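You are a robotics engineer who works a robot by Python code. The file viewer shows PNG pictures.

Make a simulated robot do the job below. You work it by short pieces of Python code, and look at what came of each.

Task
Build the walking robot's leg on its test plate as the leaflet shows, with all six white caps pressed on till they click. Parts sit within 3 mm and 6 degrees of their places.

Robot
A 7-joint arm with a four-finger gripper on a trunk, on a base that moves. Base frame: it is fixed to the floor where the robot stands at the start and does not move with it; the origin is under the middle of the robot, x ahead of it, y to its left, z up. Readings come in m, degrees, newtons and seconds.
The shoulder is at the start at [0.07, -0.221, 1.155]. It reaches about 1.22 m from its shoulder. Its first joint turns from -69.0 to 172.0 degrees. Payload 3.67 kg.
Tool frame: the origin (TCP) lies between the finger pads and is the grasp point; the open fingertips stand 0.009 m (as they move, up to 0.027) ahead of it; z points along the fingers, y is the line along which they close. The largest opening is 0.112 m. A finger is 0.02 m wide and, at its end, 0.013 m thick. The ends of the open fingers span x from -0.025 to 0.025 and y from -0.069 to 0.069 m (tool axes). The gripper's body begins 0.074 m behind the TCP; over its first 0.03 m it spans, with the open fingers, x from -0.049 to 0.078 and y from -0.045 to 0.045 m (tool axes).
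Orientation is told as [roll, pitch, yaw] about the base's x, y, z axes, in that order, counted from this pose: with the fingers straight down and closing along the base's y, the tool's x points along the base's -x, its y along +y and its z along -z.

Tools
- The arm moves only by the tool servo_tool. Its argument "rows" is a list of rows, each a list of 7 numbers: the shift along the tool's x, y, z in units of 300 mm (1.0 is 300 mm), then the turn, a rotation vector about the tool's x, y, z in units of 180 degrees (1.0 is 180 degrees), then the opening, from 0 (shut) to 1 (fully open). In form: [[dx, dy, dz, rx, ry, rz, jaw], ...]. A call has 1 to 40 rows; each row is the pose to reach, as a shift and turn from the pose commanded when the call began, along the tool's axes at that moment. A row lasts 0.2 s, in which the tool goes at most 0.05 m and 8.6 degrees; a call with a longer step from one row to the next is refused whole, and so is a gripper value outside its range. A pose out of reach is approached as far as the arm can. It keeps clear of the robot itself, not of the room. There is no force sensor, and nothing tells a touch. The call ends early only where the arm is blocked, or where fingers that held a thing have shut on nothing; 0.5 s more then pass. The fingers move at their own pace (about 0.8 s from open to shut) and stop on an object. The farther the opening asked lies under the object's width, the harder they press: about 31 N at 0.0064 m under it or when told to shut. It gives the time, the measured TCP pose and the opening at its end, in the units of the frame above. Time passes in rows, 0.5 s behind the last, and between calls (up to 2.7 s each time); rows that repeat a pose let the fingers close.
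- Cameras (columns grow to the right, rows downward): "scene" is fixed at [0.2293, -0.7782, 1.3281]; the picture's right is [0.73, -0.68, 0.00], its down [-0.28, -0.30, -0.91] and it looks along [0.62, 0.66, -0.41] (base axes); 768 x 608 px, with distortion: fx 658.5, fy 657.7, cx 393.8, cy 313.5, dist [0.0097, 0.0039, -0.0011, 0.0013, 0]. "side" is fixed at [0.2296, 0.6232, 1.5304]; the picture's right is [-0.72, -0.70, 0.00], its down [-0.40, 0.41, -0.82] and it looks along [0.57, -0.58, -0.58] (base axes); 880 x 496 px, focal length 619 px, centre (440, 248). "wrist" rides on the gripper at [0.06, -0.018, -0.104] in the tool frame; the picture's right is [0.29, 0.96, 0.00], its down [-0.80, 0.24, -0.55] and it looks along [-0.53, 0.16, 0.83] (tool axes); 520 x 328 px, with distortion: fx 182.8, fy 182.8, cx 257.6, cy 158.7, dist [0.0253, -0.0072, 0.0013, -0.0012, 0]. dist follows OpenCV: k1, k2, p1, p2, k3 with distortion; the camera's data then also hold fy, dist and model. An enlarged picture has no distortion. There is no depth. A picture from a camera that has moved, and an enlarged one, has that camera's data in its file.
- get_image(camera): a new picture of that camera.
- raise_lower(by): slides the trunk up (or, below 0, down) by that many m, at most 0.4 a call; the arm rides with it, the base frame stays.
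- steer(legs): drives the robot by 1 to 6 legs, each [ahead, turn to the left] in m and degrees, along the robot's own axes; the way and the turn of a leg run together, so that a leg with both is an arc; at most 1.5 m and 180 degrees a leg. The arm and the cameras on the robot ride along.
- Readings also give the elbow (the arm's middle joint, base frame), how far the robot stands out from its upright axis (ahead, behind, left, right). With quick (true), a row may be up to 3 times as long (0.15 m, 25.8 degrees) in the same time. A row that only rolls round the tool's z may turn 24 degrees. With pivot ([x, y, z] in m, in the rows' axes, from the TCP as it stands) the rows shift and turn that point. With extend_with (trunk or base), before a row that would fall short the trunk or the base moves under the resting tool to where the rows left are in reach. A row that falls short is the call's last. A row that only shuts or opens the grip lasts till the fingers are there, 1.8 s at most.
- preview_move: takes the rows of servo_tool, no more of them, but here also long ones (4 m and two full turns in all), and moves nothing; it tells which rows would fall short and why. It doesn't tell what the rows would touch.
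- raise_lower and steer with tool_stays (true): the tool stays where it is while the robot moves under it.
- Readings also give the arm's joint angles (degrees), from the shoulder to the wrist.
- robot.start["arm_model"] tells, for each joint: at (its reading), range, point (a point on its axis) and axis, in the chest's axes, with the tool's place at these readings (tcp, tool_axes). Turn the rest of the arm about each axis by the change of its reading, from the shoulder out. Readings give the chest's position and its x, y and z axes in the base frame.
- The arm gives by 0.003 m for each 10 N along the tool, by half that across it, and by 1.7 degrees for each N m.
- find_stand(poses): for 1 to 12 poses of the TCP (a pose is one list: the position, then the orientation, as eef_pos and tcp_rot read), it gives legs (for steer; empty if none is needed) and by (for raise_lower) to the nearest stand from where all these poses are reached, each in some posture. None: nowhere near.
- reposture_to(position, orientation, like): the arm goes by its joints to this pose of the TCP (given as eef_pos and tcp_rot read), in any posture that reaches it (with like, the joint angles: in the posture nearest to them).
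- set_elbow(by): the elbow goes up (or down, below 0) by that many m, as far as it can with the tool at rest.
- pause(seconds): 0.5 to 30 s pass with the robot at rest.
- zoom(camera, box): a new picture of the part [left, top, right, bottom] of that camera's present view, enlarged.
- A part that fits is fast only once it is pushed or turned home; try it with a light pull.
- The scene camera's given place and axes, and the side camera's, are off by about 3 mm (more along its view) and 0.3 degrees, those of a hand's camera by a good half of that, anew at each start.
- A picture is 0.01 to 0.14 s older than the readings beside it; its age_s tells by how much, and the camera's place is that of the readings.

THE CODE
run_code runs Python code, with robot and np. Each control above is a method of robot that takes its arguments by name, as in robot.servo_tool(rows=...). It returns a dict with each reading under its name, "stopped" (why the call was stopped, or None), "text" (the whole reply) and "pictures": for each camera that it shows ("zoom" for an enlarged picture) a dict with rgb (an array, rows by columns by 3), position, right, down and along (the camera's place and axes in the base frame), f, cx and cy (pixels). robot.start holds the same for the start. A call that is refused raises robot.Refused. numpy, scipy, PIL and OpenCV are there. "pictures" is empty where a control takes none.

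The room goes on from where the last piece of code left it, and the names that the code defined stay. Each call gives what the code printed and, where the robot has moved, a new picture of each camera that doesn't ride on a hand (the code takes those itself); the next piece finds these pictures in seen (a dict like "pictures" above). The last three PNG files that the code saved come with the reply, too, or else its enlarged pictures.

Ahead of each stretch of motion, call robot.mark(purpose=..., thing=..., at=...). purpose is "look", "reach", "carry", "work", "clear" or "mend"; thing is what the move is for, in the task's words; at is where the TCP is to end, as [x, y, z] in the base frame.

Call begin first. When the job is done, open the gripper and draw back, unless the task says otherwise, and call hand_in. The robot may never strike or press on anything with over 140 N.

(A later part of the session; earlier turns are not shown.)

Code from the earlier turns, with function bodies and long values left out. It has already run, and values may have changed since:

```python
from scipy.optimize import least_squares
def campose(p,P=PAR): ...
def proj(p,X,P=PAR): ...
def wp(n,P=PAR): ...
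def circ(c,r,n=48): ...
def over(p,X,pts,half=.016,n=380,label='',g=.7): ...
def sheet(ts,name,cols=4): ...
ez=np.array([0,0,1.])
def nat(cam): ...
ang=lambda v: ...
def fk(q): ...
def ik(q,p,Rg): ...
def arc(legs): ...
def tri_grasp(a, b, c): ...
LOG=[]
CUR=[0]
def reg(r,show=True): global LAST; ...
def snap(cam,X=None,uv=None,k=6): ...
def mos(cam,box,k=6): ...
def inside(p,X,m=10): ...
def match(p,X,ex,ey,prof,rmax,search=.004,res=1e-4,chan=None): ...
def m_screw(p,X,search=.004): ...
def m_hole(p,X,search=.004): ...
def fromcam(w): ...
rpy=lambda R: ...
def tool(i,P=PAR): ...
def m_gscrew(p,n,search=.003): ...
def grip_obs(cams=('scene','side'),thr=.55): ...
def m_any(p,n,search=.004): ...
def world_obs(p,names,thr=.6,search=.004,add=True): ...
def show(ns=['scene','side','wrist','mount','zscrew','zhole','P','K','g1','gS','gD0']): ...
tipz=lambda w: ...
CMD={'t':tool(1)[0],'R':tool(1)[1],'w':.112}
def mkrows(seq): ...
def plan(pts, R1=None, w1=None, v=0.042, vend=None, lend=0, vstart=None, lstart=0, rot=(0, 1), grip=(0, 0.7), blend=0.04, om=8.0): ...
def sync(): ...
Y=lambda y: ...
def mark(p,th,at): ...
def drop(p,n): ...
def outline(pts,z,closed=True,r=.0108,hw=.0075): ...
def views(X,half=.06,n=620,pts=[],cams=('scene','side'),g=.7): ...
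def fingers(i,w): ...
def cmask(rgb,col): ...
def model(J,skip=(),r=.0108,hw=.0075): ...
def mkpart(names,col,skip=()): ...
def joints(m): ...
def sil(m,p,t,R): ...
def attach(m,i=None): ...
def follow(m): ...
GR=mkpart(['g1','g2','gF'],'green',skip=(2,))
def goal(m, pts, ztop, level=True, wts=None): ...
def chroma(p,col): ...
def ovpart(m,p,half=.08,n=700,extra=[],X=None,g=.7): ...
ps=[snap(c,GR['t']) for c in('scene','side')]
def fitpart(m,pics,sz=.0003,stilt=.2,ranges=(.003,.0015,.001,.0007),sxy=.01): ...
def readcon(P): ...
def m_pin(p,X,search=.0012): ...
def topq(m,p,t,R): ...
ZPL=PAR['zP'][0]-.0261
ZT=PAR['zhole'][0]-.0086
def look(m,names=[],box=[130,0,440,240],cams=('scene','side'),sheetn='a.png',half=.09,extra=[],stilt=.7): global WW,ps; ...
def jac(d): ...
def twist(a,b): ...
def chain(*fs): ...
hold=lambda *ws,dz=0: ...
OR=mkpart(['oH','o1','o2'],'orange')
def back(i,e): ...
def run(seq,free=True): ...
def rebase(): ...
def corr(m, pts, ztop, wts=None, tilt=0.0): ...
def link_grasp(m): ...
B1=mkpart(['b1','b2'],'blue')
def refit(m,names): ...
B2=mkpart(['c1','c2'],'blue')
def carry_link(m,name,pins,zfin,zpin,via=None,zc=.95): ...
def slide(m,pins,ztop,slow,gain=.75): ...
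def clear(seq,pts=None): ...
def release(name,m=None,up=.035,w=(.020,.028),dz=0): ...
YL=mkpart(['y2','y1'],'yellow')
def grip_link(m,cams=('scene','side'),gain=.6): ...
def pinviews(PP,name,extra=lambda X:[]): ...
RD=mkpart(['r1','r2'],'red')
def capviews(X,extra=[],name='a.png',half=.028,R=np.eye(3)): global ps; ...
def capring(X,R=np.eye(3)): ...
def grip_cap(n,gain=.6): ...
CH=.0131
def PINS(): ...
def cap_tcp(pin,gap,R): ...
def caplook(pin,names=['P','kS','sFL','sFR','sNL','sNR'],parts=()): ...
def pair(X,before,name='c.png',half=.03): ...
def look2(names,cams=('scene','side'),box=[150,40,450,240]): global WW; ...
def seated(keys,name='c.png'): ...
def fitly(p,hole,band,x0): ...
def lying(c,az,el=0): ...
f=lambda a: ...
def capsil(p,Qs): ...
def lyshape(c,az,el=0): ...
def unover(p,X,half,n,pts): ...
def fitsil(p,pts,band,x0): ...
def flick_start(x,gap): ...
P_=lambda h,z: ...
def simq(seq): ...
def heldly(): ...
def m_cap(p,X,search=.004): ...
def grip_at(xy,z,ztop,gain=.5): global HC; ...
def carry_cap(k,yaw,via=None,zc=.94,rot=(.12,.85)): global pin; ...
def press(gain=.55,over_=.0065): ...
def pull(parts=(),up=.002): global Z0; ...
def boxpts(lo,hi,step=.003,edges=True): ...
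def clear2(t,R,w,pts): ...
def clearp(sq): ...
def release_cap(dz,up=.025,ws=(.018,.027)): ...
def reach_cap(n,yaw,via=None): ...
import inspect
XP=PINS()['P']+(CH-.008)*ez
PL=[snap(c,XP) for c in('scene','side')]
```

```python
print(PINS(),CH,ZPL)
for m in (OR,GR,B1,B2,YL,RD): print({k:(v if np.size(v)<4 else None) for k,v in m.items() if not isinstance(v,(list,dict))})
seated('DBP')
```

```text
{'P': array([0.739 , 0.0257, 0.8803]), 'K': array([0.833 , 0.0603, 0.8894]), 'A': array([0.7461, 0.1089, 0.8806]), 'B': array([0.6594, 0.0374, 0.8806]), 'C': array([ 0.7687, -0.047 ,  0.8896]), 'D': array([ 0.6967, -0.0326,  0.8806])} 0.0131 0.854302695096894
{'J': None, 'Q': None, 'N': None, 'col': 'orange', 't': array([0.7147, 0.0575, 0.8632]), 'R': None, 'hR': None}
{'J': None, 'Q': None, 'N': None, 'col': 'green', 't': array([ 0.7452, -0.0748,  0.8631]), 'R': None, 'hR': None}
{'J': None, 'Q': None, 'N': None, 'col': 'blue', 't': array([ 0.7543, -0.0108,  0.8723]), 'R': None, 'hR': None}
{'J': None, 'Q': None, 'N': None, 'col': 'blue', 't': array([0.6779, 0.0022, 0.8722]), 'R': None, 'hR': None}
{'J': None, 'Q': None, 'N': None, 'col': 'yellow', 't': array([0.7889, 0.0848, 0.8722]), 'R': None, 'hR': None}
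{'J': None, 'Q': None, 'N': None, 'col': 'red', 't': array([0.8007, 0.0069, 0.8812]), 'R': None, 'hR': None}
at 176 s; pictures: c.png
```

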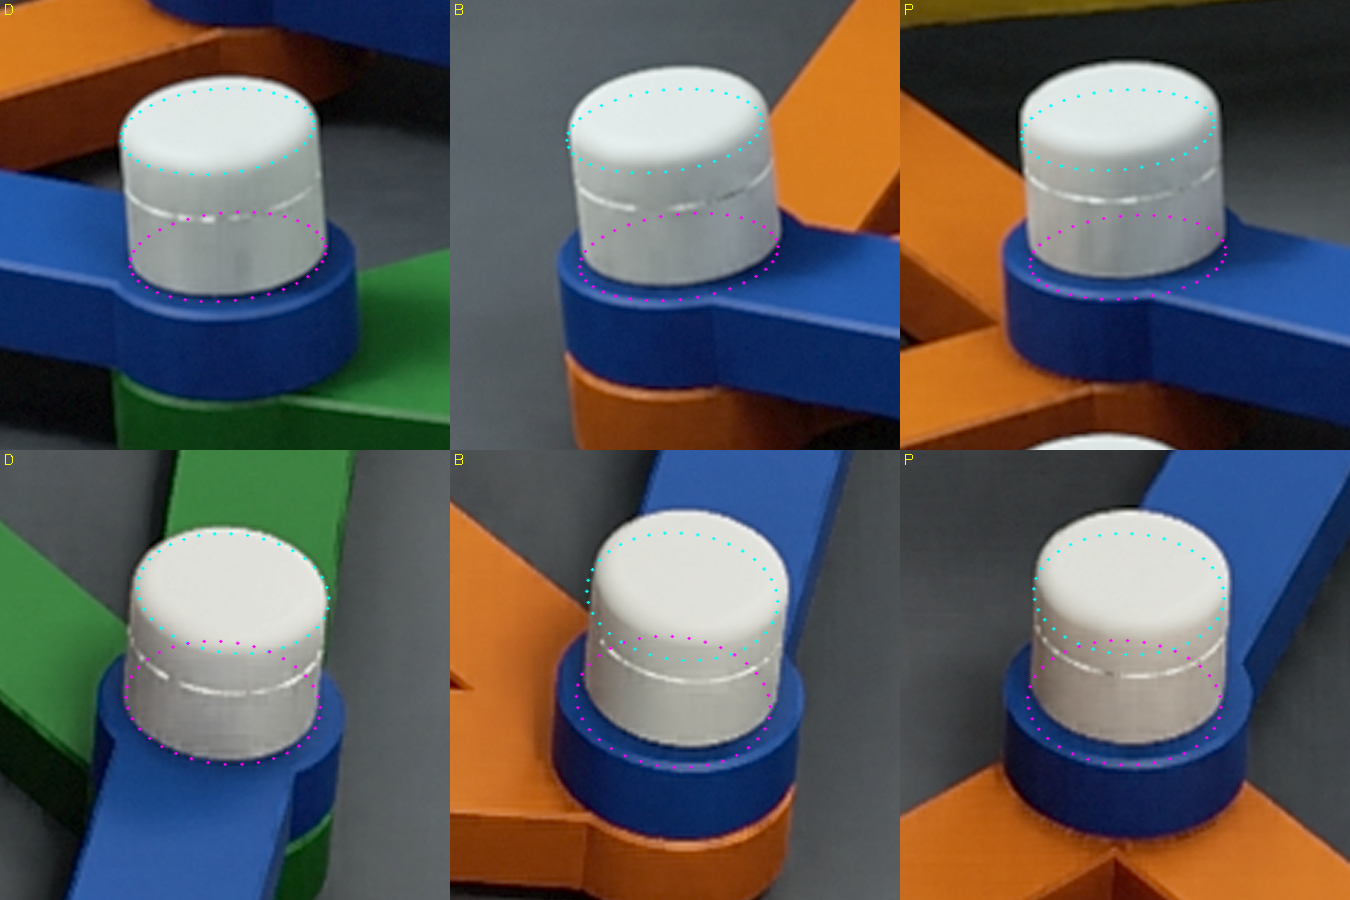

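```python
tl=[]
for cam in('scene','side'):
    for n in('sFL','sFR','sNL','sNR','K'):
        X=wp(n); tl.append(over(snap(cam,X),X,[circ(X,.003,16),X],half=.012,n=300,label=n))
sheet(tl,'c.png',5)
```

```text
at 176 s; pictures: c.png
```

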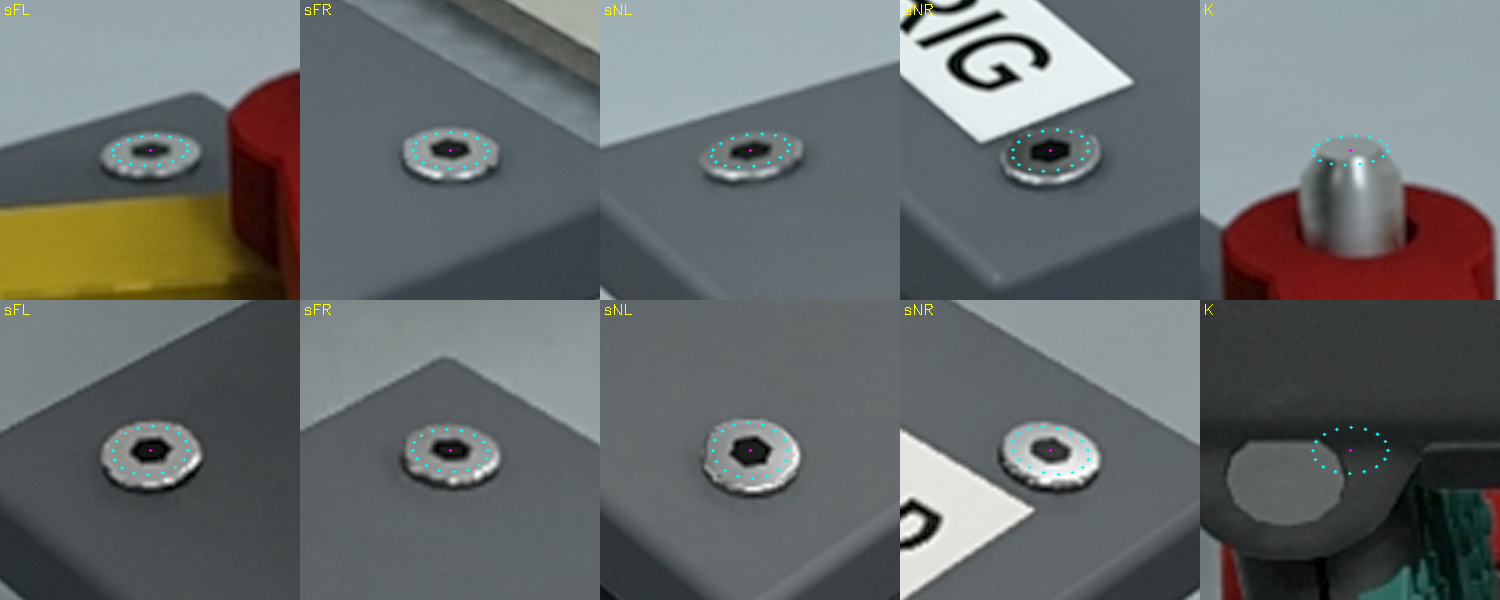

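```python
for i in range(36,70):
    try:
        t,R=tool(i); print(i,t.round(4),'above pin top',round((t[2]-.8804)*1000,2),'above plate',round((t[2]-ZPL)*1000,2),'above table',round((t[2]-ZT)*1000,2), R[:,2].round(3))
    except Exception as e: print(i,e)
```

```text
36 [ 0.7982 -0.2332  0.8295] above pin top -50.95 above plate -24.85 above table 29.24 [-0.003  0.    -1.   ]
37 [ 0.6958 -0.0324  0.912 ] above pin top 31.62 above plate 57.72 above table 111.81 [-0.002  0.    -1.   ]
38 [ 0.6976 -0.0318  0.9023] above pin top 21.88 above plate 47.97 above table 102.06 [-0.003 -0.001 -1.   ]
39 [ 0.6973 -0.0321  0.9009] above pin top 20.53 above plate 46.63 above table 100.71 [-0.001 -0.001 -1.   ]
40 [ 0.6975 -0.0321  0.9026] above pin top 22.22 above plate 48.31 above table 102.4 [-0.004  0.    -1.   ]
41 [ 0.6979 -0.0305  0.9278] above pin top 47.43 above plate 73.52 above table 127.61 [-0.    -0.003 -1.   ]
42 [ 1.0154 -0.4685  0.8359] above pin top -44.5 above plate -18.41 above table 35.68 [ 0.     0.004 -1.   ]
43 [ 0.7208 -0.3228  0.9296] above pin top 49.24 above plate 75.33 above table 129.42 [ 0.     0.003 -1.   ]
44 [ 0.7214 -0.3211  0.929 ] above pin top 48.59 above plate 74.69 above table 128.78 [-0.001 -0.003 -1.   ]
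45 [ 1.0091 -0.4805  0.8725] above pin top -7.9 above plate 18.19 above table 72.28 [-0.001  0.003 -1.   ]
46 [ 1.0087 -0.4803  0.8417] above pin top -38.73 above plate -12.63 above table 41.46 [-0.001  0.002 -1.   ]
47 [ 1.0233 -0.4946  0.8447] above pin top -35.72 above plate -9.62 above table 44.46 [-0.001  0.003 -1.   ]
48 [ 1.0017 -0.457   0.8422] above pin top -38.22 above plate -12.12 above table 41.97 [ 0.001 -0.004 -1.   ]
49 [ 1.0021 -0.4574  0.8305] above pin top -49.89 above plate -23.79 above table 30.3 [ 0.001 -0.    -1.   ]
50 [ 0.6794 -0.1553  0.8892] above pin top 8.77 above plate 34.87 above table 88.96 [-0.004  0.994 -0.106]
51 [ 0.6785 -0.1354  0.9009] above pin top 20.53 above plate 46.63 above table 100.72 [-0.001  0.002 -1.   ]
52 [ 0.6798 -0.1363  0.8828] above pin top 2.43 above plate 28.52 above table 82.61 [ 0.001 -0.001 -1.   ]
53 [0.7391 0.027  0.9117] above pin top 31.33 above plate 57.43 above table 111.51 [ 0.    -0.001 -1.   ]
54 [0.7388 0.0255 0.9016] above pin top 21.24 above plate 47.34 above table 101.42 [ 0.001  0.    -1.   ]
55 [0.739  0.0258 0.9015] above pin top 21.07 above plate 47.17 above table 101.26 [-0.001 -0.001 -1.   ]
56 [0.739  0.0254 0.9282] above pin top 47.79 above plate 73.89 above table 127.98 [-0.005 -0.001 -1.   ]
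57 [ 0.996 -0.451  0.834] above pin top -46.37 above plate -20.27 above table 33.82 [ 0.004 -0.001 -1.   ]
58 [ 0.9863 -0.4348  0.8304] above pin top -50.01 above plate -23.91 above table 30.18 [ 0.003  0.001 -1.   ]
59 [0.6689 0.0212 0.913 ] above pin top 32.64 above plate 58.74 above table 112.82 [-0.002  0.001 -1.   ]
60 [0.6693 0.0206 0.9024] above pin top 22.05 above plate 48.14 above table 102.23 [-0.001  0.007 -1.   ]
61 [0.6702 0.0209 0.9022] above pin top 21.8 above plate 47.89 above table 101.98 [-0.001 -0.    -1.   ]
62 [0.6698 0.0213 0.9037] above pin top 23.25 above plate 49.35 above table 103.44 [-0.001 -0.001 -1.   ]
63 [0.6696 0.0206 0.928 ] above pin top 47.6 above plate 73.7 above table 127.79 [-0.003 -0.    -1.   ]
64 [0.8678 0.2407 0.832 ] above pin top -48.37 above plate -22.28 above table 31.81 [ 0.    -0.005 -1.   ]
65 [0.8687 0.2406 0.8279] above pin top -52.47 above plate -26.37 above table 27.72 [ 0.    -0.004 -1.   ]
66 [0.7468 0.1096 0.9105] above pin top 30.07 above plate 56.17 above table 110.25 [-0.001 -0.005 -1.   ]
67 [0.7464 0.109  0.9001] above pin top 19.69 above plate 45.79 above table 99.88 [ 0.002 -0.004 -1.   ]
68 [0.7455 0.1087 0.9009] above pin top 20.47 above plate 46.57 above table 100.65 [ 0.    -0.003 -1.   ]
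69 [0.7455 0.1081 0.9035] above pin top 23.13 above plate 49.23 above table 103.32 [ 0.001 -0.    -1.   ]
at 176 s; pictures: none, as the robot has not moved
```

```python
c=CMD['t'].copy(); c0=c-.005*ez
mark('clear','white cap',[c[0],c[1],.927])
r=run(chain(lambda:[(c0,CMD['R'],.006)],hold(.018,.027),lambda:plan([[c[0],c[1],.927]],w1=.029,vstart=.012,lstart=.008)))
rebase(); seated('ABDP')
```

```text
pose 70 t 177.5 [0.7462, 0.1099, 0.9264] [0.0, -0.1, -45.1] w 0.0297 q [142.6, -6.3, 16.3, 112.0, -10.0, -30.8, 81.1] chest [0.0856, 0.0278, 1.1536] stop None
  rows 6 cam-tool [0.7458 0.1096 0.9267] [ -0.07  -0.09 -45.09] minus aim mm [ 0.01  1.05 -0.29] [-0.11 -0.02 -0.09]
rebase [ 0.07  0.11 -0.1 ] [-0.02  0.   -0.01]
at 178 s; pictures: scene, side, c.png
```

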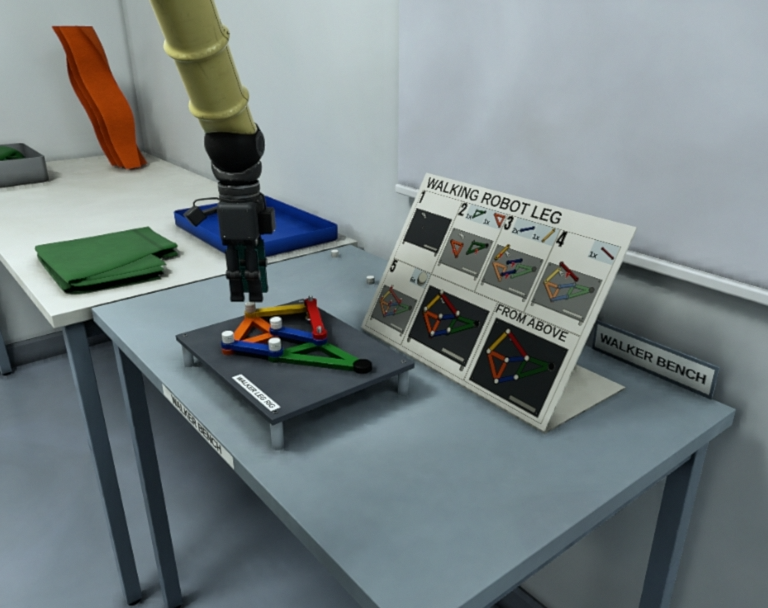

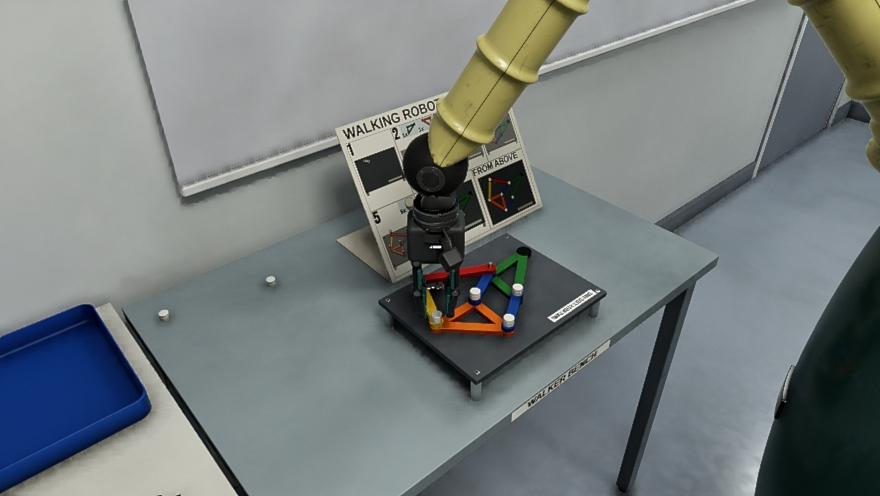

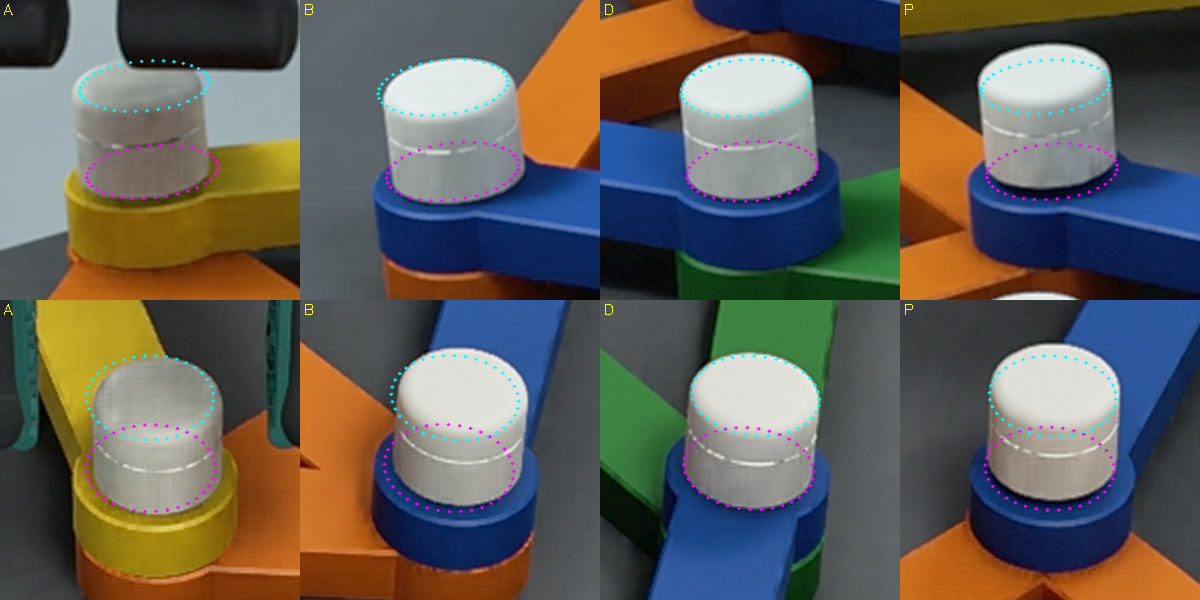

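```python
from scipy.spatial import ConvexHull
from scipy.ndimage import map_coordinates, gaussian_filter1d
def capcloud(r=.0086,H=.0131,f=.0015):
    prof=[(r,-H),(r,-f)]+[(r-f+f*np.cos(a),-f+f*np.sin(a)) for a in np.linspace(0,np.pi/2,8)[1:]]
    a=np.linspace(0,2*np.pi,120,endpoint=False)
    return np.concatenate([np.c_[q*np.cos(a),q*np.sin(a),np.full(len(a),z)] for q,z in prof])
def hull(p,X,sh):
    U=proj(p,capcloud(*sh)+X); h=ConvexHull(U); return U[h.vertices],h.equations
def capedges(p,X,sh,rng=.0012):
    V,_=hull(p,X,sh); V=np.r_[V,V[:1]]; S=np.r_[0,np.cumsum(np.linalg.norm(np.diff(V,axis=0),axis=1))]
    s=np.linspace(0,S[-1],100,endpoint=False); Q=np.c_[np.interp(s,S,V[:,0]),np.interp(s,S,V[:,1])]
    T=np.roll(Q,-1,0)-np.roll(Q,1,0); N=np.c_[T[:,1],-T[:,0]]; N/=np.linalg.norm(N,axis=1)[:,None]; N*=np.sign(((Q-Q.mean(0))*N).sum(1))[:,None]
    t,R=campose(p); sc=p['f']/((X-t)@R[:,2]); im=p['rgb'].astype(float).min(2); u=np.linspace(-rng,rng,61)*sc; E=[]
    for q,n in zip(Q,N):
        v=map_coordinates(im,[q[1]+u*n[1],q[0]+u*n[0]],order=1); g=-gaussian_filter1d(v,.00012/(2*rng/60),order=1)/(2*rng/60*1000); j=g.argmax()
        if 0<j<60 and g[j]>35:
            d=.5*(g[j-1]-g[j+1])/(g[j-1]-2*g[j]+g[j+1]); E.append(q+n*(u[j]+d*(u[1]-u[0])))
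    return np.array(E),sc
def capres(p,E,sc,X,sh):
    eq=hull(p,X,sh)[1]; return (E@eq[:,:2].T+eq[:,2]).max(1)/sc*1000
SH=[.0086,.0131,.0015]
def capfit(X,pics=None):
    pics=pics or [snap(c,X) for c in('scene','side')]
    for rng in(.0025,.001,.0007):
        D=[(p,*capedges(p,X,SH,rng)) for p in pics]
        o=least_squares(lambda x:np.concatenate([capres(*d,x,SH) for d in D]),X,x_scale=1e-3,diff_step=None,loss='cauchy',f_scale=.1); X=o.x
    return X,D,np.median(abs(o.fun))
PP=PINS(); CF={k:capfit(PP[k]+(CH-.008)*ez) for k in 'ABDP'}
o=least_squares(lambda x:np.concatenate([capres(*d,x[3+3*i:6+3*i],x[:3]) for i,k in enumerate('ABDP') for d in CF[k][1]]),np.r_[SH,np.concatenate([CF[k][0] for k in 'ABDP'])],x_scale=1e-3,loss='cauchy',f_scale=.1)
SH=list(o.x[:3]); print(np.array(SH)*1000,np.median(abs(o.fun)))
for i,k in enumerate('ABDP'): print(k,(o.x[3+3*i:6+3*i]*1000).round(2),[len(d[1]) for d in CF[k][1]])
for m in (OR,GR,B1,B2):
    print((joints(fitpart(dict(m),[snap(c,m['t']) for c in('scene','side')],sz=.003,stilt=2))*1000).round(2))
import os; fs=sorted(os.listdir('/workdir/runs/start0')); print(len(fs),fs[:8],fs[-12:])
```

```text
[ 8.5763 13.7383  2.2638] 0.028629961935459483
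A [744.85 108.85 886.7 ] [61, 100]
B [659.3   35.79 886.56] [100, 100]
D [696.83 -32.54 886.61] [100, 100]
P [738.86  25.49 887.91] [100, 100]
fit orange [-0.59 -0.5  -0.02] [0.03 0.04 0.88] [('scene', 164, 0.11, -0.09), ('side', 184, 0.13, -0.12)]
[[738.6   25.95 863.46]
 [744.77 108.87 863.1 ]
 [659.07  36.05 862.9 ]]
fit green [ 0.01 -0.07  0.02] [-0.01  0.01  0.03] [('scene', 204, 0.08, -0.07), ('side', 186, 0.12, -0.12)]
[[ 768.69  -47.05  863.45]
 [ 696.69  -32.7   863.  ]
 [ 770.09 -144.76  862.89]]
fit blue [-0.82 -0.21 -0.1 ] [ 0.15 -0.83 -0.67] [('scene', 93, 0.07, -0.02), ('side', 94, 0.11, -0.09)]
[[768.26 -47.44 872.29]
 [738.68  25.52 872.03]]
fit blue [ 0.1  -0.55 -0.24] [ 0.13 -0.21  0.23] [('scene', 110, 0.09, -0.03), ('side', 109, 0.13, -0.1)]
[[697.   -32.81 872.03]
 [659.04  36.15 871.97]]
12 ['.link', '.mark', '.new', '.shown', 'C0.png', 'S0.png', 'a.png', 'b.png'] ['.link', '.mark', '.new', '.shown', 'C0.png', 'S0.png', 'a.png', 'b.png', 'c.png', 'now.json', 'pics', 'printed.txt']
at 178 s; pictures: 1671_zoom.png, 1672_zoom.png, 1673_zoom.png
```

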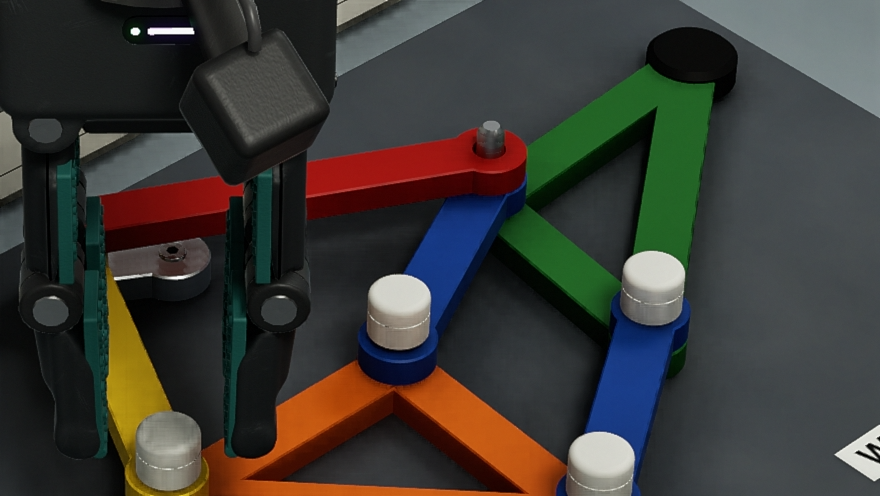

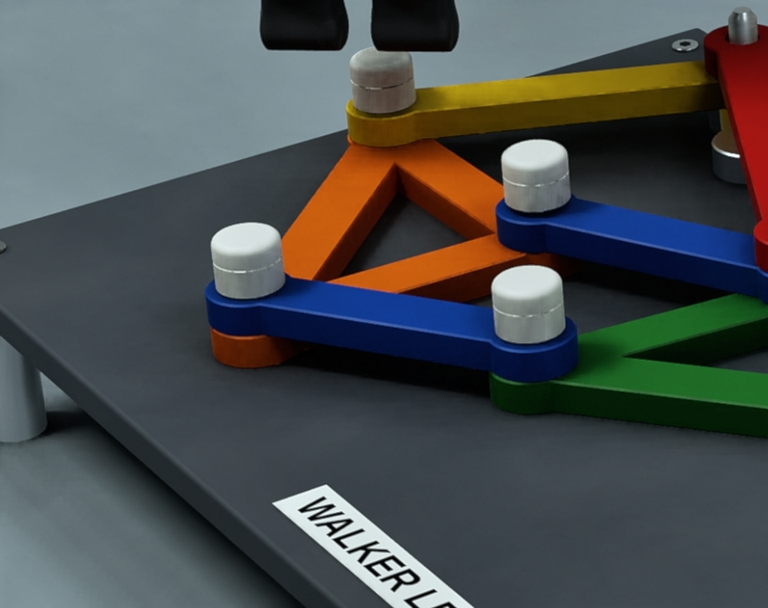

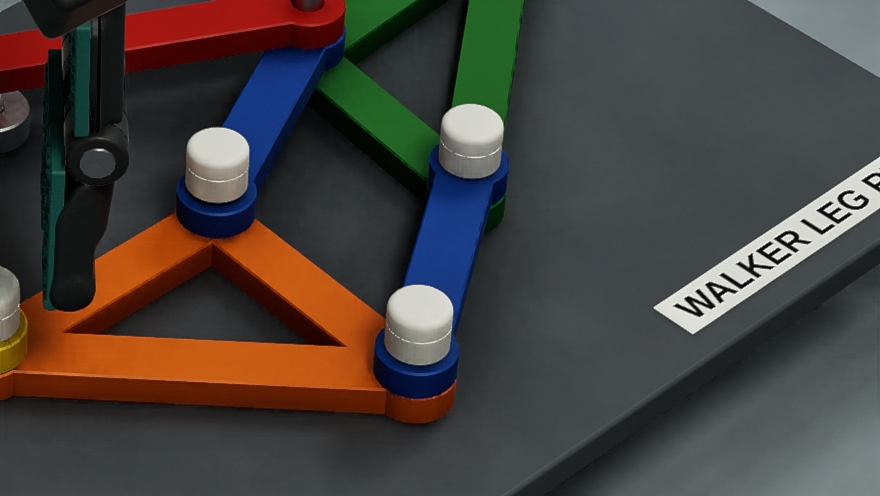

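```python
print('P lifted',(capfit(CF['P'][0],PL)[0]*1000).round(2))
from PIL import Image
d='/workdir/runs/start0/pics'; fs=sorted(f for f in os.listdir(d) if f.endswith('.png')); print(len(fs),fs[:3],fs[-3:])
print(Image.open(d+'/1673_zoom.png').info)
print({k:v for k,v in PL[0].items() if k!='rgb'})
```

```text
P lifted [739.    25.32 888.34]
1663 ['000_scene.png', '000_side.png', '000_wrist.png'] ['998_zoom.png', '999_scene.png', '999_side.png']
{}
{'position': array([ 0.2293, -0.7782,  1.3281]), 'right': array([ 0.729 , -0.6845,  0.    ]), 'down': array([-0.2829, -0.3012, -0.9106]), 'along': array([ 0.6234,  0.6638, -0.4132]), 'f': 3943.0, 'cx': 1093.7, 'cy': 266.9, 'age_s': 0.119, 'cam': 'scene', 'pose': 69}
at 178 s; pictures: none, as the robot has not moved
```

```python
fs=sorted((int(f.split('_')[0]),f) for f in os.listdir(d) if f.endswith('zoom.png')); best={0:[],1:[]}
for n,f in fs:
    if n<1200: continue
    im=np.array(Image.open(d+'/'+f).convert('RGB'))
    for j in(0,1):
        if im.shape==PL[j]['rgb'].shape:
            e=np.abs(im[::4,::4].astype(float)-PL[j]['rgb'][::4,::4])
            best[j].append((round(np.mean(e>25),3),n))
for j in(0,1): print(sorted(best[j])[:14])
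```

```text
[(np.float64(0.0), 1629), (np.float64(0.0), 1633), (np.float64(0.101), 1652), (np.float64(0.101), 1664), (np.float64(0.188), 1387), (np.float64(0.251), 1532), (np.float64(0.279), 1342), (np.float64(0.358), 1345), (np.float64(0.358), 1350), (np.float64(0.482), 1480), (np.float64(0.483), 1310), (np.float64(0.483), 1487), (np.float64(0.483), 1492), (np.float64(0.483), 1500)]
[(np.float64(0.0), 1630), (np.float64(0.0), 1636), (np.float64(0.146), 1656), (np.float64(0.146), 1665), (np.float64(0.264), 1535), (np.float64(0.277), 1389), (np.float64(0.337), 1343), (np.float64(0.356), 1351), (np.float64(0.357), 1346), (np.float64(0.41), 1671), (np.float64(0.449), 1311), (np.float64(0.491), 1620), (np.float64(0.491), 1627), (np.float64(0.492), 1608)]
at 178 s; pictures: none, as the robot has not moved
```

```python
for a,b in((1387,1389),(1532,1535),(1652,1656)):
    pics=[dict(PL[j],rgb=np.array(Image.open(f'{d}/{n}_zoom.png').convert('RGB'))) for j,n in enumerate((a,b))]
    X,D_,res=capfit(CF['P'][0]-.001*ez,pics); print(a,(X*1000).round(2),res)
```

```text
1387 [738.87  25.65 886.71] 0.02440814593496232
1532 [738.87  25.66 886.72] 0.026396809303618124
1652 [738.86  25.5  887.9 ] 0.0305318411752335
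at 178 s; pictures: none, as the robot has not moved
```

```python
for i,q in LOG:
    if i in list(range(36,42))+list(range(52,57))+list(range(58,71)):
        print(i,q['time_s'],q['eef_pos'],q['tcp_rot'],q['width'],'chest',q['chest position'],q['chest axes'][2],q['robot x, y, heading'])
```

```text
36 87.9 [0.7983, -0.2336, 0.8295] [0.1, 0.1, 57.8] 0.0137 chest [0.0004, -0.0002, 1.1542] [0.0007, -0.0004, 1.0] [-0.001, -0.0044, 45.3]
37 91.8 [0.6964, -0.0325, 0.912] [0.1, 0.1, 57.8] 0.0137 chest [0.0003, 0.0001, 1.1542] [0.0006, -0.0002, 1.0] [-0.001, -0.0044, 45.3]
38 93.0 [0.697, -0.0317, 0.9019] [0.1, 0.1, 57.8] 0.0137 chest [0.0, -0.0015, 1.1539] [0.0001, -0.0004, 1.0] [-0.001, -0.0044, 45.3]
39 93.8 [0.6971, -0.0317, 0.9015] [0.0, 0.0, 57.8] 0.0137 chest [-0.0008, -0.0007, 1.1548] [-0.001, -0.0002, 1.0] [-0.001, -0.0044, 45.3]
40 94.9 [0.6967, -0.0337, 0.9035] [0.2, 0.1, 57.8] 0.0137 chest [0.0019, -0.0002, 1.1555] [0.0005, -0.0002, 1.0] [-0.001, -0.0044, 45.3]
41 96.9 [0.6976, -0.0322, 0.928] [0.0, 0.3, 57.7] 0.0295 chest [0.0019, -0.0002, 1.1557] [0.0006, -0.0002, 1.0] [-0.001, -0.0044, 45.3]
52 140.0 [0.6802, -0.1369, 0.8828] [0.0, 0.0, -50.0] 0.013 chest [0.0855, 0.0285, 1.1541] [0.0001, -0.0002, 1.0] [0.0831, 0.0279, 10.5]
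53 142.5 [0.7393, 0.0277, 0.9118] [0.0, 0.0, -50.0] 0.013 chest [0.0856, 0.0262, 1.1542] [0.0002, -0.0002, 1.0] [0.0831, 0.0279, 10.6]
54 143.9 [0.7387, 0.0251, 0.9016] [0.1, 0.0, -50.0] 0.013 chest [0.0841, 0.028, 1.1553] [-0.0014, -0.0001, 1.0] [0.0831, 0.0279, 10.5]
55 144.9 [0.7389, 0.025, 0.9016] [-0.1, 0.0, -49.9] 0.013 chest [0.0853, 0.0278, 1.154] [0.0003, 0.0, 1.0] [0.0831, 0.0279, 10.6]
56 146.7 [0.7384, 0.0246, 0.9278] [-0.2, 0.1, -49.9] 0.0295 chest [0.0852, 0.0278, 1.1542] [0.0002, 0.0, 1.0] [0.0831, 0.0279, 10.6]
58 154.6 [0.9868, -0.435, 0.8303] [0.2, 0.0, -59.0] 0.0169 chest [0.0861, 0.0281, 1.1532] [0.0005, -0.0007, 1.0] [0.0831, 0.0279, 10.5]
59 160.5 [0.6683, 0.021, 0.9133] [-0.1, 0.1, -57.2] 0.0169 chest [0.0859, 0.0294, 1.1544] [0.0, -0.0001, 1.0] [0.0831, 0.0279, 10.5]
60 161.9 [0.6693, 0.0205, 0.9015] [0.1, 0.4, -57.1] 0.0171 chest [0.0844, 0.0269, 1.1543] [-0.0005, -0.0002, 1.0] [0.0831, 0.0279, 10.5]
61 162.8 [0.6709, 0.0199, 0.9023] [0.0, 0.0, -57.0] 0.0171 chest [0.0851, 0.0275, 1.1555] [0.0002, -0.0002, 1.0] [0.0831, 0.0279, 10.6]
62 163.3 [0.6695, 0.0206, 0.9026] [-0.1, -0.1, -57.0] 0.0171 chest [0.0852, 0.0276, 1.1557] [0.0003, -0.0002, 1.0] [0.0831, 0.0279, 10.5]
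63 165.0 [0.6697, 0.0213, 0.9261] [-0.1, 0.1, -57.2] 0.0291 chest [0.0849, 0.0276, 1.1557] [0.0001, -0.0002, 1.0] [0.0831, 0.0279, 10.5]
64 168.3 [0.8674, 0.2398, 0.8313] [-0.2, -0.3, -45.0] 0.0291 chest [0.0856, 0.0279, 1.1534] [0.0003, -0.0002, 1.0] [0.0831, 0.0279, 10.6]
65 169.8 [0.8691, 0.2411, 0.8287] [-0.2, -0.2, -45.0] 0.0136 chest [0.0855, 0.0281, 1.1534] [0.0002, -0.0001, 1.0] [0.0831, 0.0279, 10.6]
66 172.8 [0.7465, 0.1091, 0.9094] [-0.2, -0.2, -45.0] 0.0136 chest [0.0855, 0.028, 1.1536] [0.0002, -0.0002, 1.0] [0.0831, 0.0279, 10.5]
67 174.2 [0.7455, 0.1102, 0.8997] [0.0, -0.2, -45.3] 0.0136 chest [0.0849, 0.0275, 1.1544] [-0.001, -0.0003, 1.0] [0.0831, 0.0279, 10.5]
68 175.1 [0.7455, 0.1084, 0.9015] [0.0, -0.1, -45.1] 0.0136 chest [0.0859, 0.0276, 1.1534] [0.0003, -0.0003, 1.0] [0.0831, 0.0279, 10.5]
69 175.7 [0.7451, 0.1069, 0.9034] [0.1, -0.1, -45.1] 0.0136 chest [0.0857, 0.0276, 1.1537] [0.0002, -0.0003, 1.0] [0.0831, 0.0279, 10.6]
70 177.5 [0.7462, 0.1099, 0.9264] [0.0, -0.1, -45.1] 0.0297 chest [0.0856, 0.0278, 1.1536] [0.0001, -0.0001, 1.0] [0.0831, 0.0279, 10.5]
at 178 s; pictures: none, as the robot has not moved
```

```python
gP=CF['P'][0][:2].copy(); zg=.9028
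mark('mend','white cap',[*gP,zg])
r=run(plan([[*gP,.927],[*gP,zg+.003]],v=.03,vend=.004,lend=.005,blend=.010))
look2([]); X=np.r_[gP,.88735]; capviews(X); t,R=tool(CUR[0]); print('cap in tool',(R.T@(X-t)*1000).round(1))
```

```text
pose 71 t 179.4 [0.7395, 0.0262, 0.905] [0.0, -0.1, -45.1] w 0.0297 q [142.3, -1.3, 11.0, 117.6, -13.5, -25.7, 77.6] chest [0.0856, 0.0276, 1.1552] stop None
  rows 7 cam-tool [0.74   0.0253 0.9035] [ -0.2   -0.05 -45.16] minus aim mm [ 1.19 -0.2  -2.28] [-0.16  0.1  -0.15]

chi2 397.1 dof 1000
tool [0.7392 0.0263 0.9046] [ -0.13  -0.09 -45.14] minus aim [ 0.37  0.76 -1.2 ]
cap in tool [-0.3 -0.8 17.3]
at 179 s; pictures: scene, side, b.png, a.png
```

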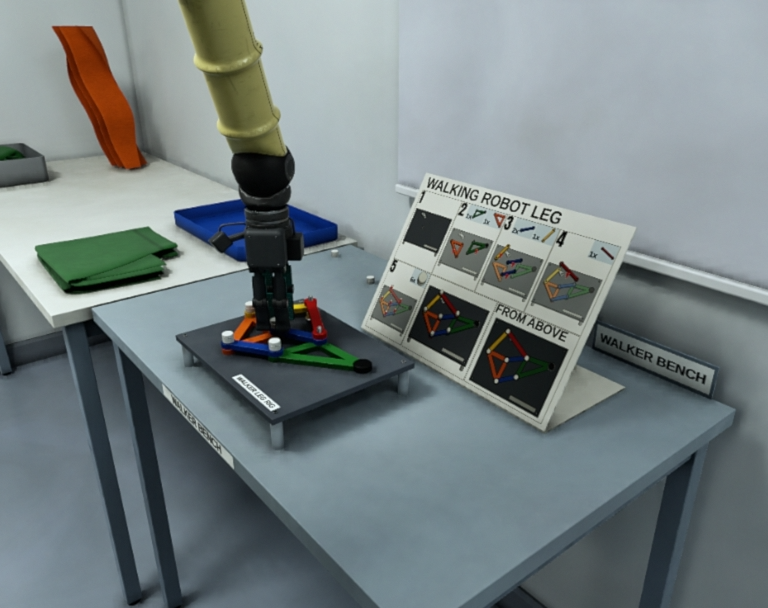

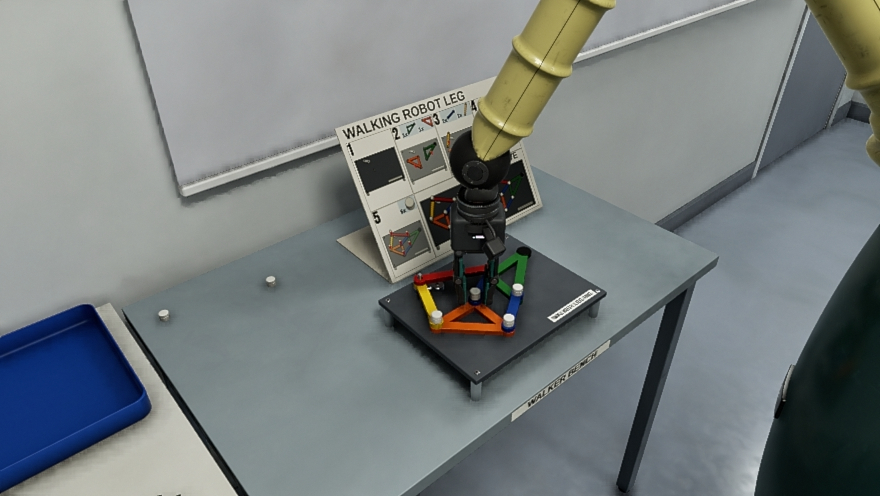

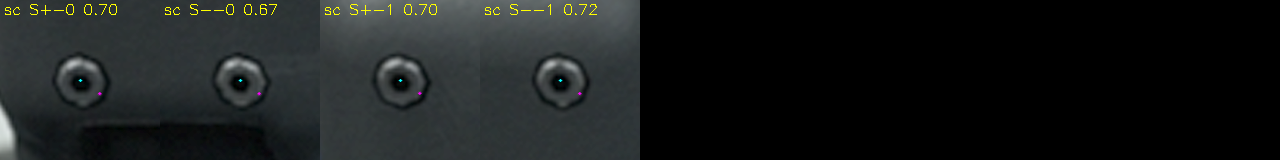

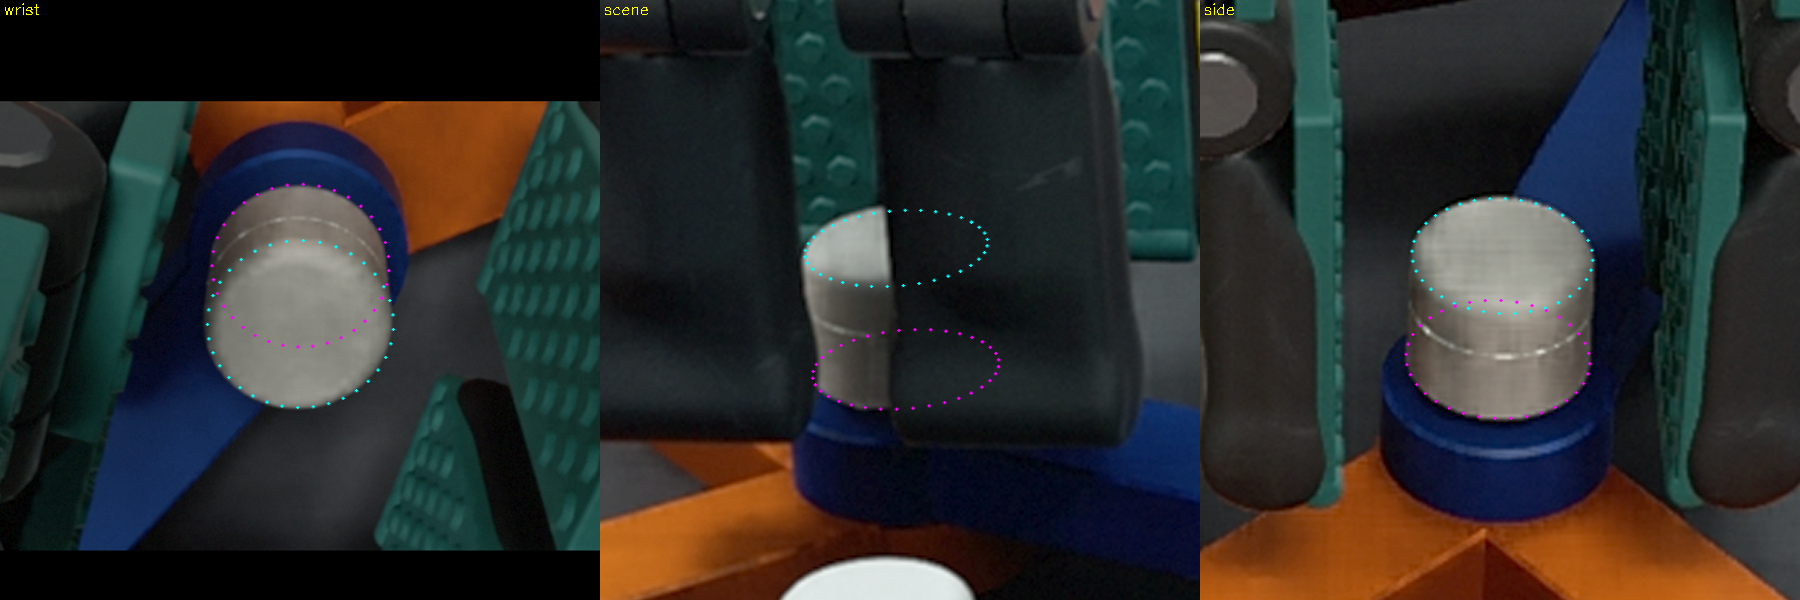

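```python
grip_at(gP,zg-.0003,.88735)
pin=PINS()['P']; c=CMD['t']; th=cap_tcp(pin,.004,CMD['R']); mark('mend','white cap',th)
r=run(plan([[c[0],c[1],th[2]]],v=.006))
caplook(pin,names=['K','sFR','sNL','sNR'])
```

```text
pose 72 t 180.4 [0.7396, 0.0262, 0.9028] [0.0, 0.0, -45.1] w 0.0133 q [142.1, -1.4, 11.0, 117.6, -13.5, -25.5, 77.6] chest [0.0855, 0.0274, 1.1552] stop None
  rows 4 cam-tool [0.7394 0.026  0.9023] [ -0.09  -0.06 -45.07] minus aim mm [ 0.68  0.91 -1.41] [-0.09  0.01 -0.06]
chi2 399.2 dof 1014
HC [0.     0.     0.0147]
pose 73 t 181.2 [0.7391, 0.0262, 0.9108] [0.0, -0.1, -45.1] w 0.0133 q [143.0, -1.2, 11.2, 117.7, -13.3, -26.3, 77.4] chest [0.0856, 0.0275, 1.1552] stop None
  rows 2 cam-tool [0.7393 0.0271 0.9121] [ -0.04  -0.13 -45.07] minus aim mm [ 0.61  1.97 -0.03] [-0.11 -0.07 -0.06]
K 0.53 [-2.42 -2.44]; sFR 0.5 [0.7  0.68]; 
chi2 403.9 dof 1028
tool [0.739  0.0266 0.9108] [ -0.01  -0.11 -45.09] minus aim [ 0.35  1.44 -1.32] [-0.07 -0.07 -0.07]
cap bottom - pin top mm [-0.01  0.89  2.68]
at 181 s; pictures: scene, side, b.png, a.png
```

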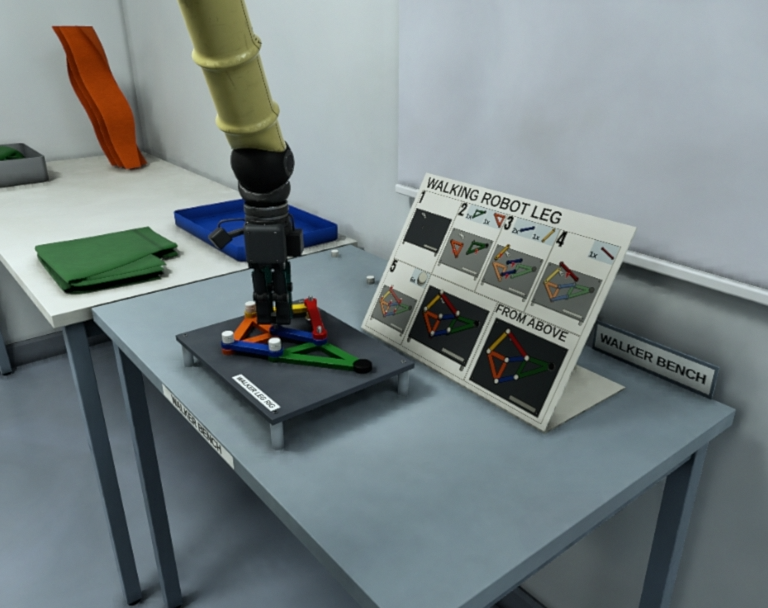

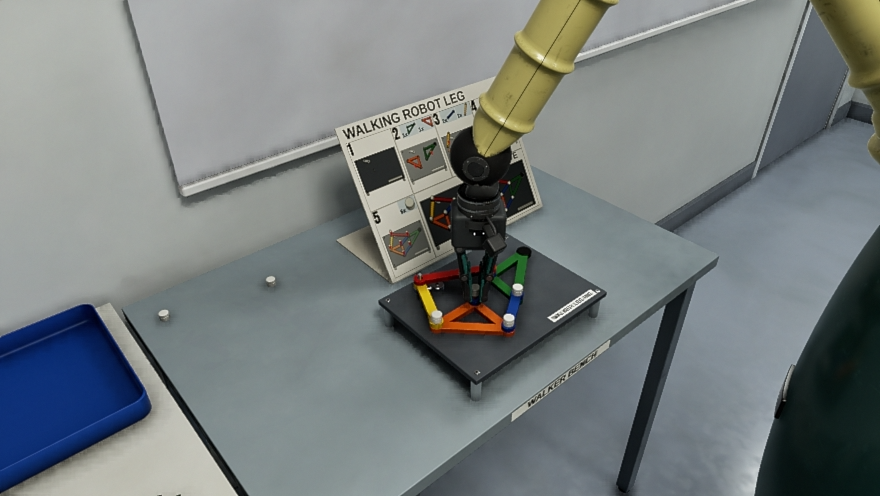

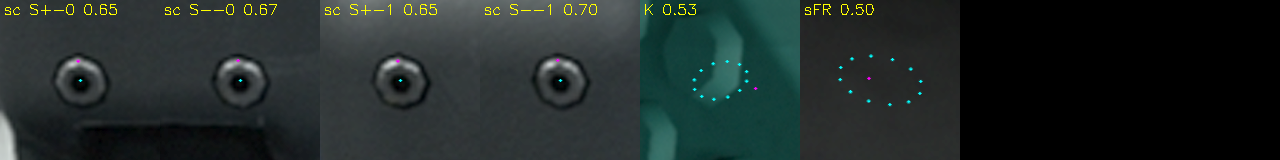

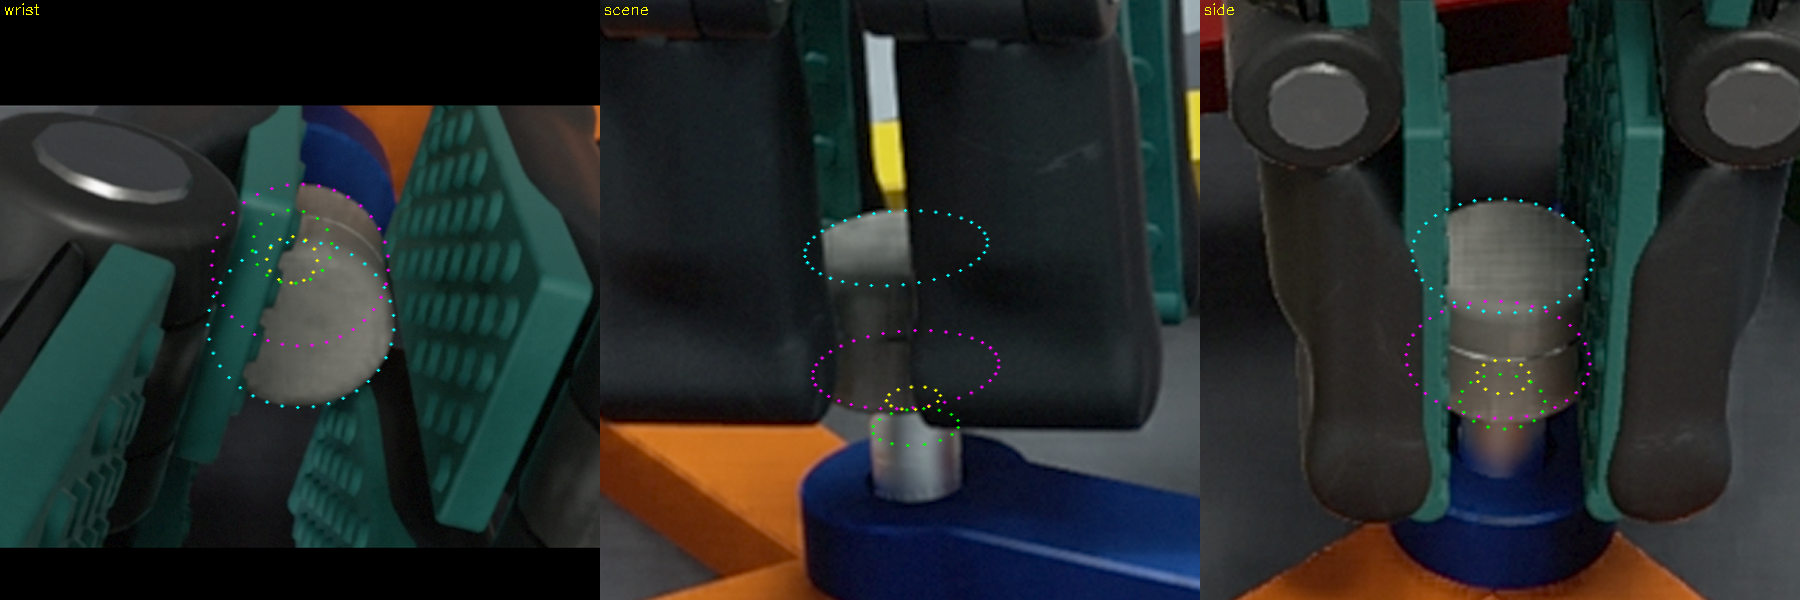

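```python
r=press(gain=.6,over_=.009); print(r['chest axes'][2])
caplook(pin,names=[])
PRESSED=ps
```

```text
pose 74 t 182.7 [0.7393, 0.0259, 0.902] [0.2, -0.1, -45.1] w 0.0133 q [141.8, -1.4, 10.8, 117.6, -13.2, -25.0, 77.1] chest [0.0844, 0.0294, 1.1554] stop None
  rows 7 cam-tool [0.7387 0.0251 0.9004] [  0.16  -0.08 -45.01] minus aim mm [0.04 0.47 7.94] [ 0.07 -0.18 -0.  ]
[-0.0013, 0.0, 1.0]

chi2 407.9 dof 1042
tool [0.7388 0.0256 0.9012] [  0.17  -0.09 -45.05] minus aim [0.08 1.04 8.81] [ 0.07 -0.19 -0.04]
cap bottom - pin top mm [-0.24 -0.01 -6.87]
at 183 s; pictures: scene, side, b.png, a.png
```

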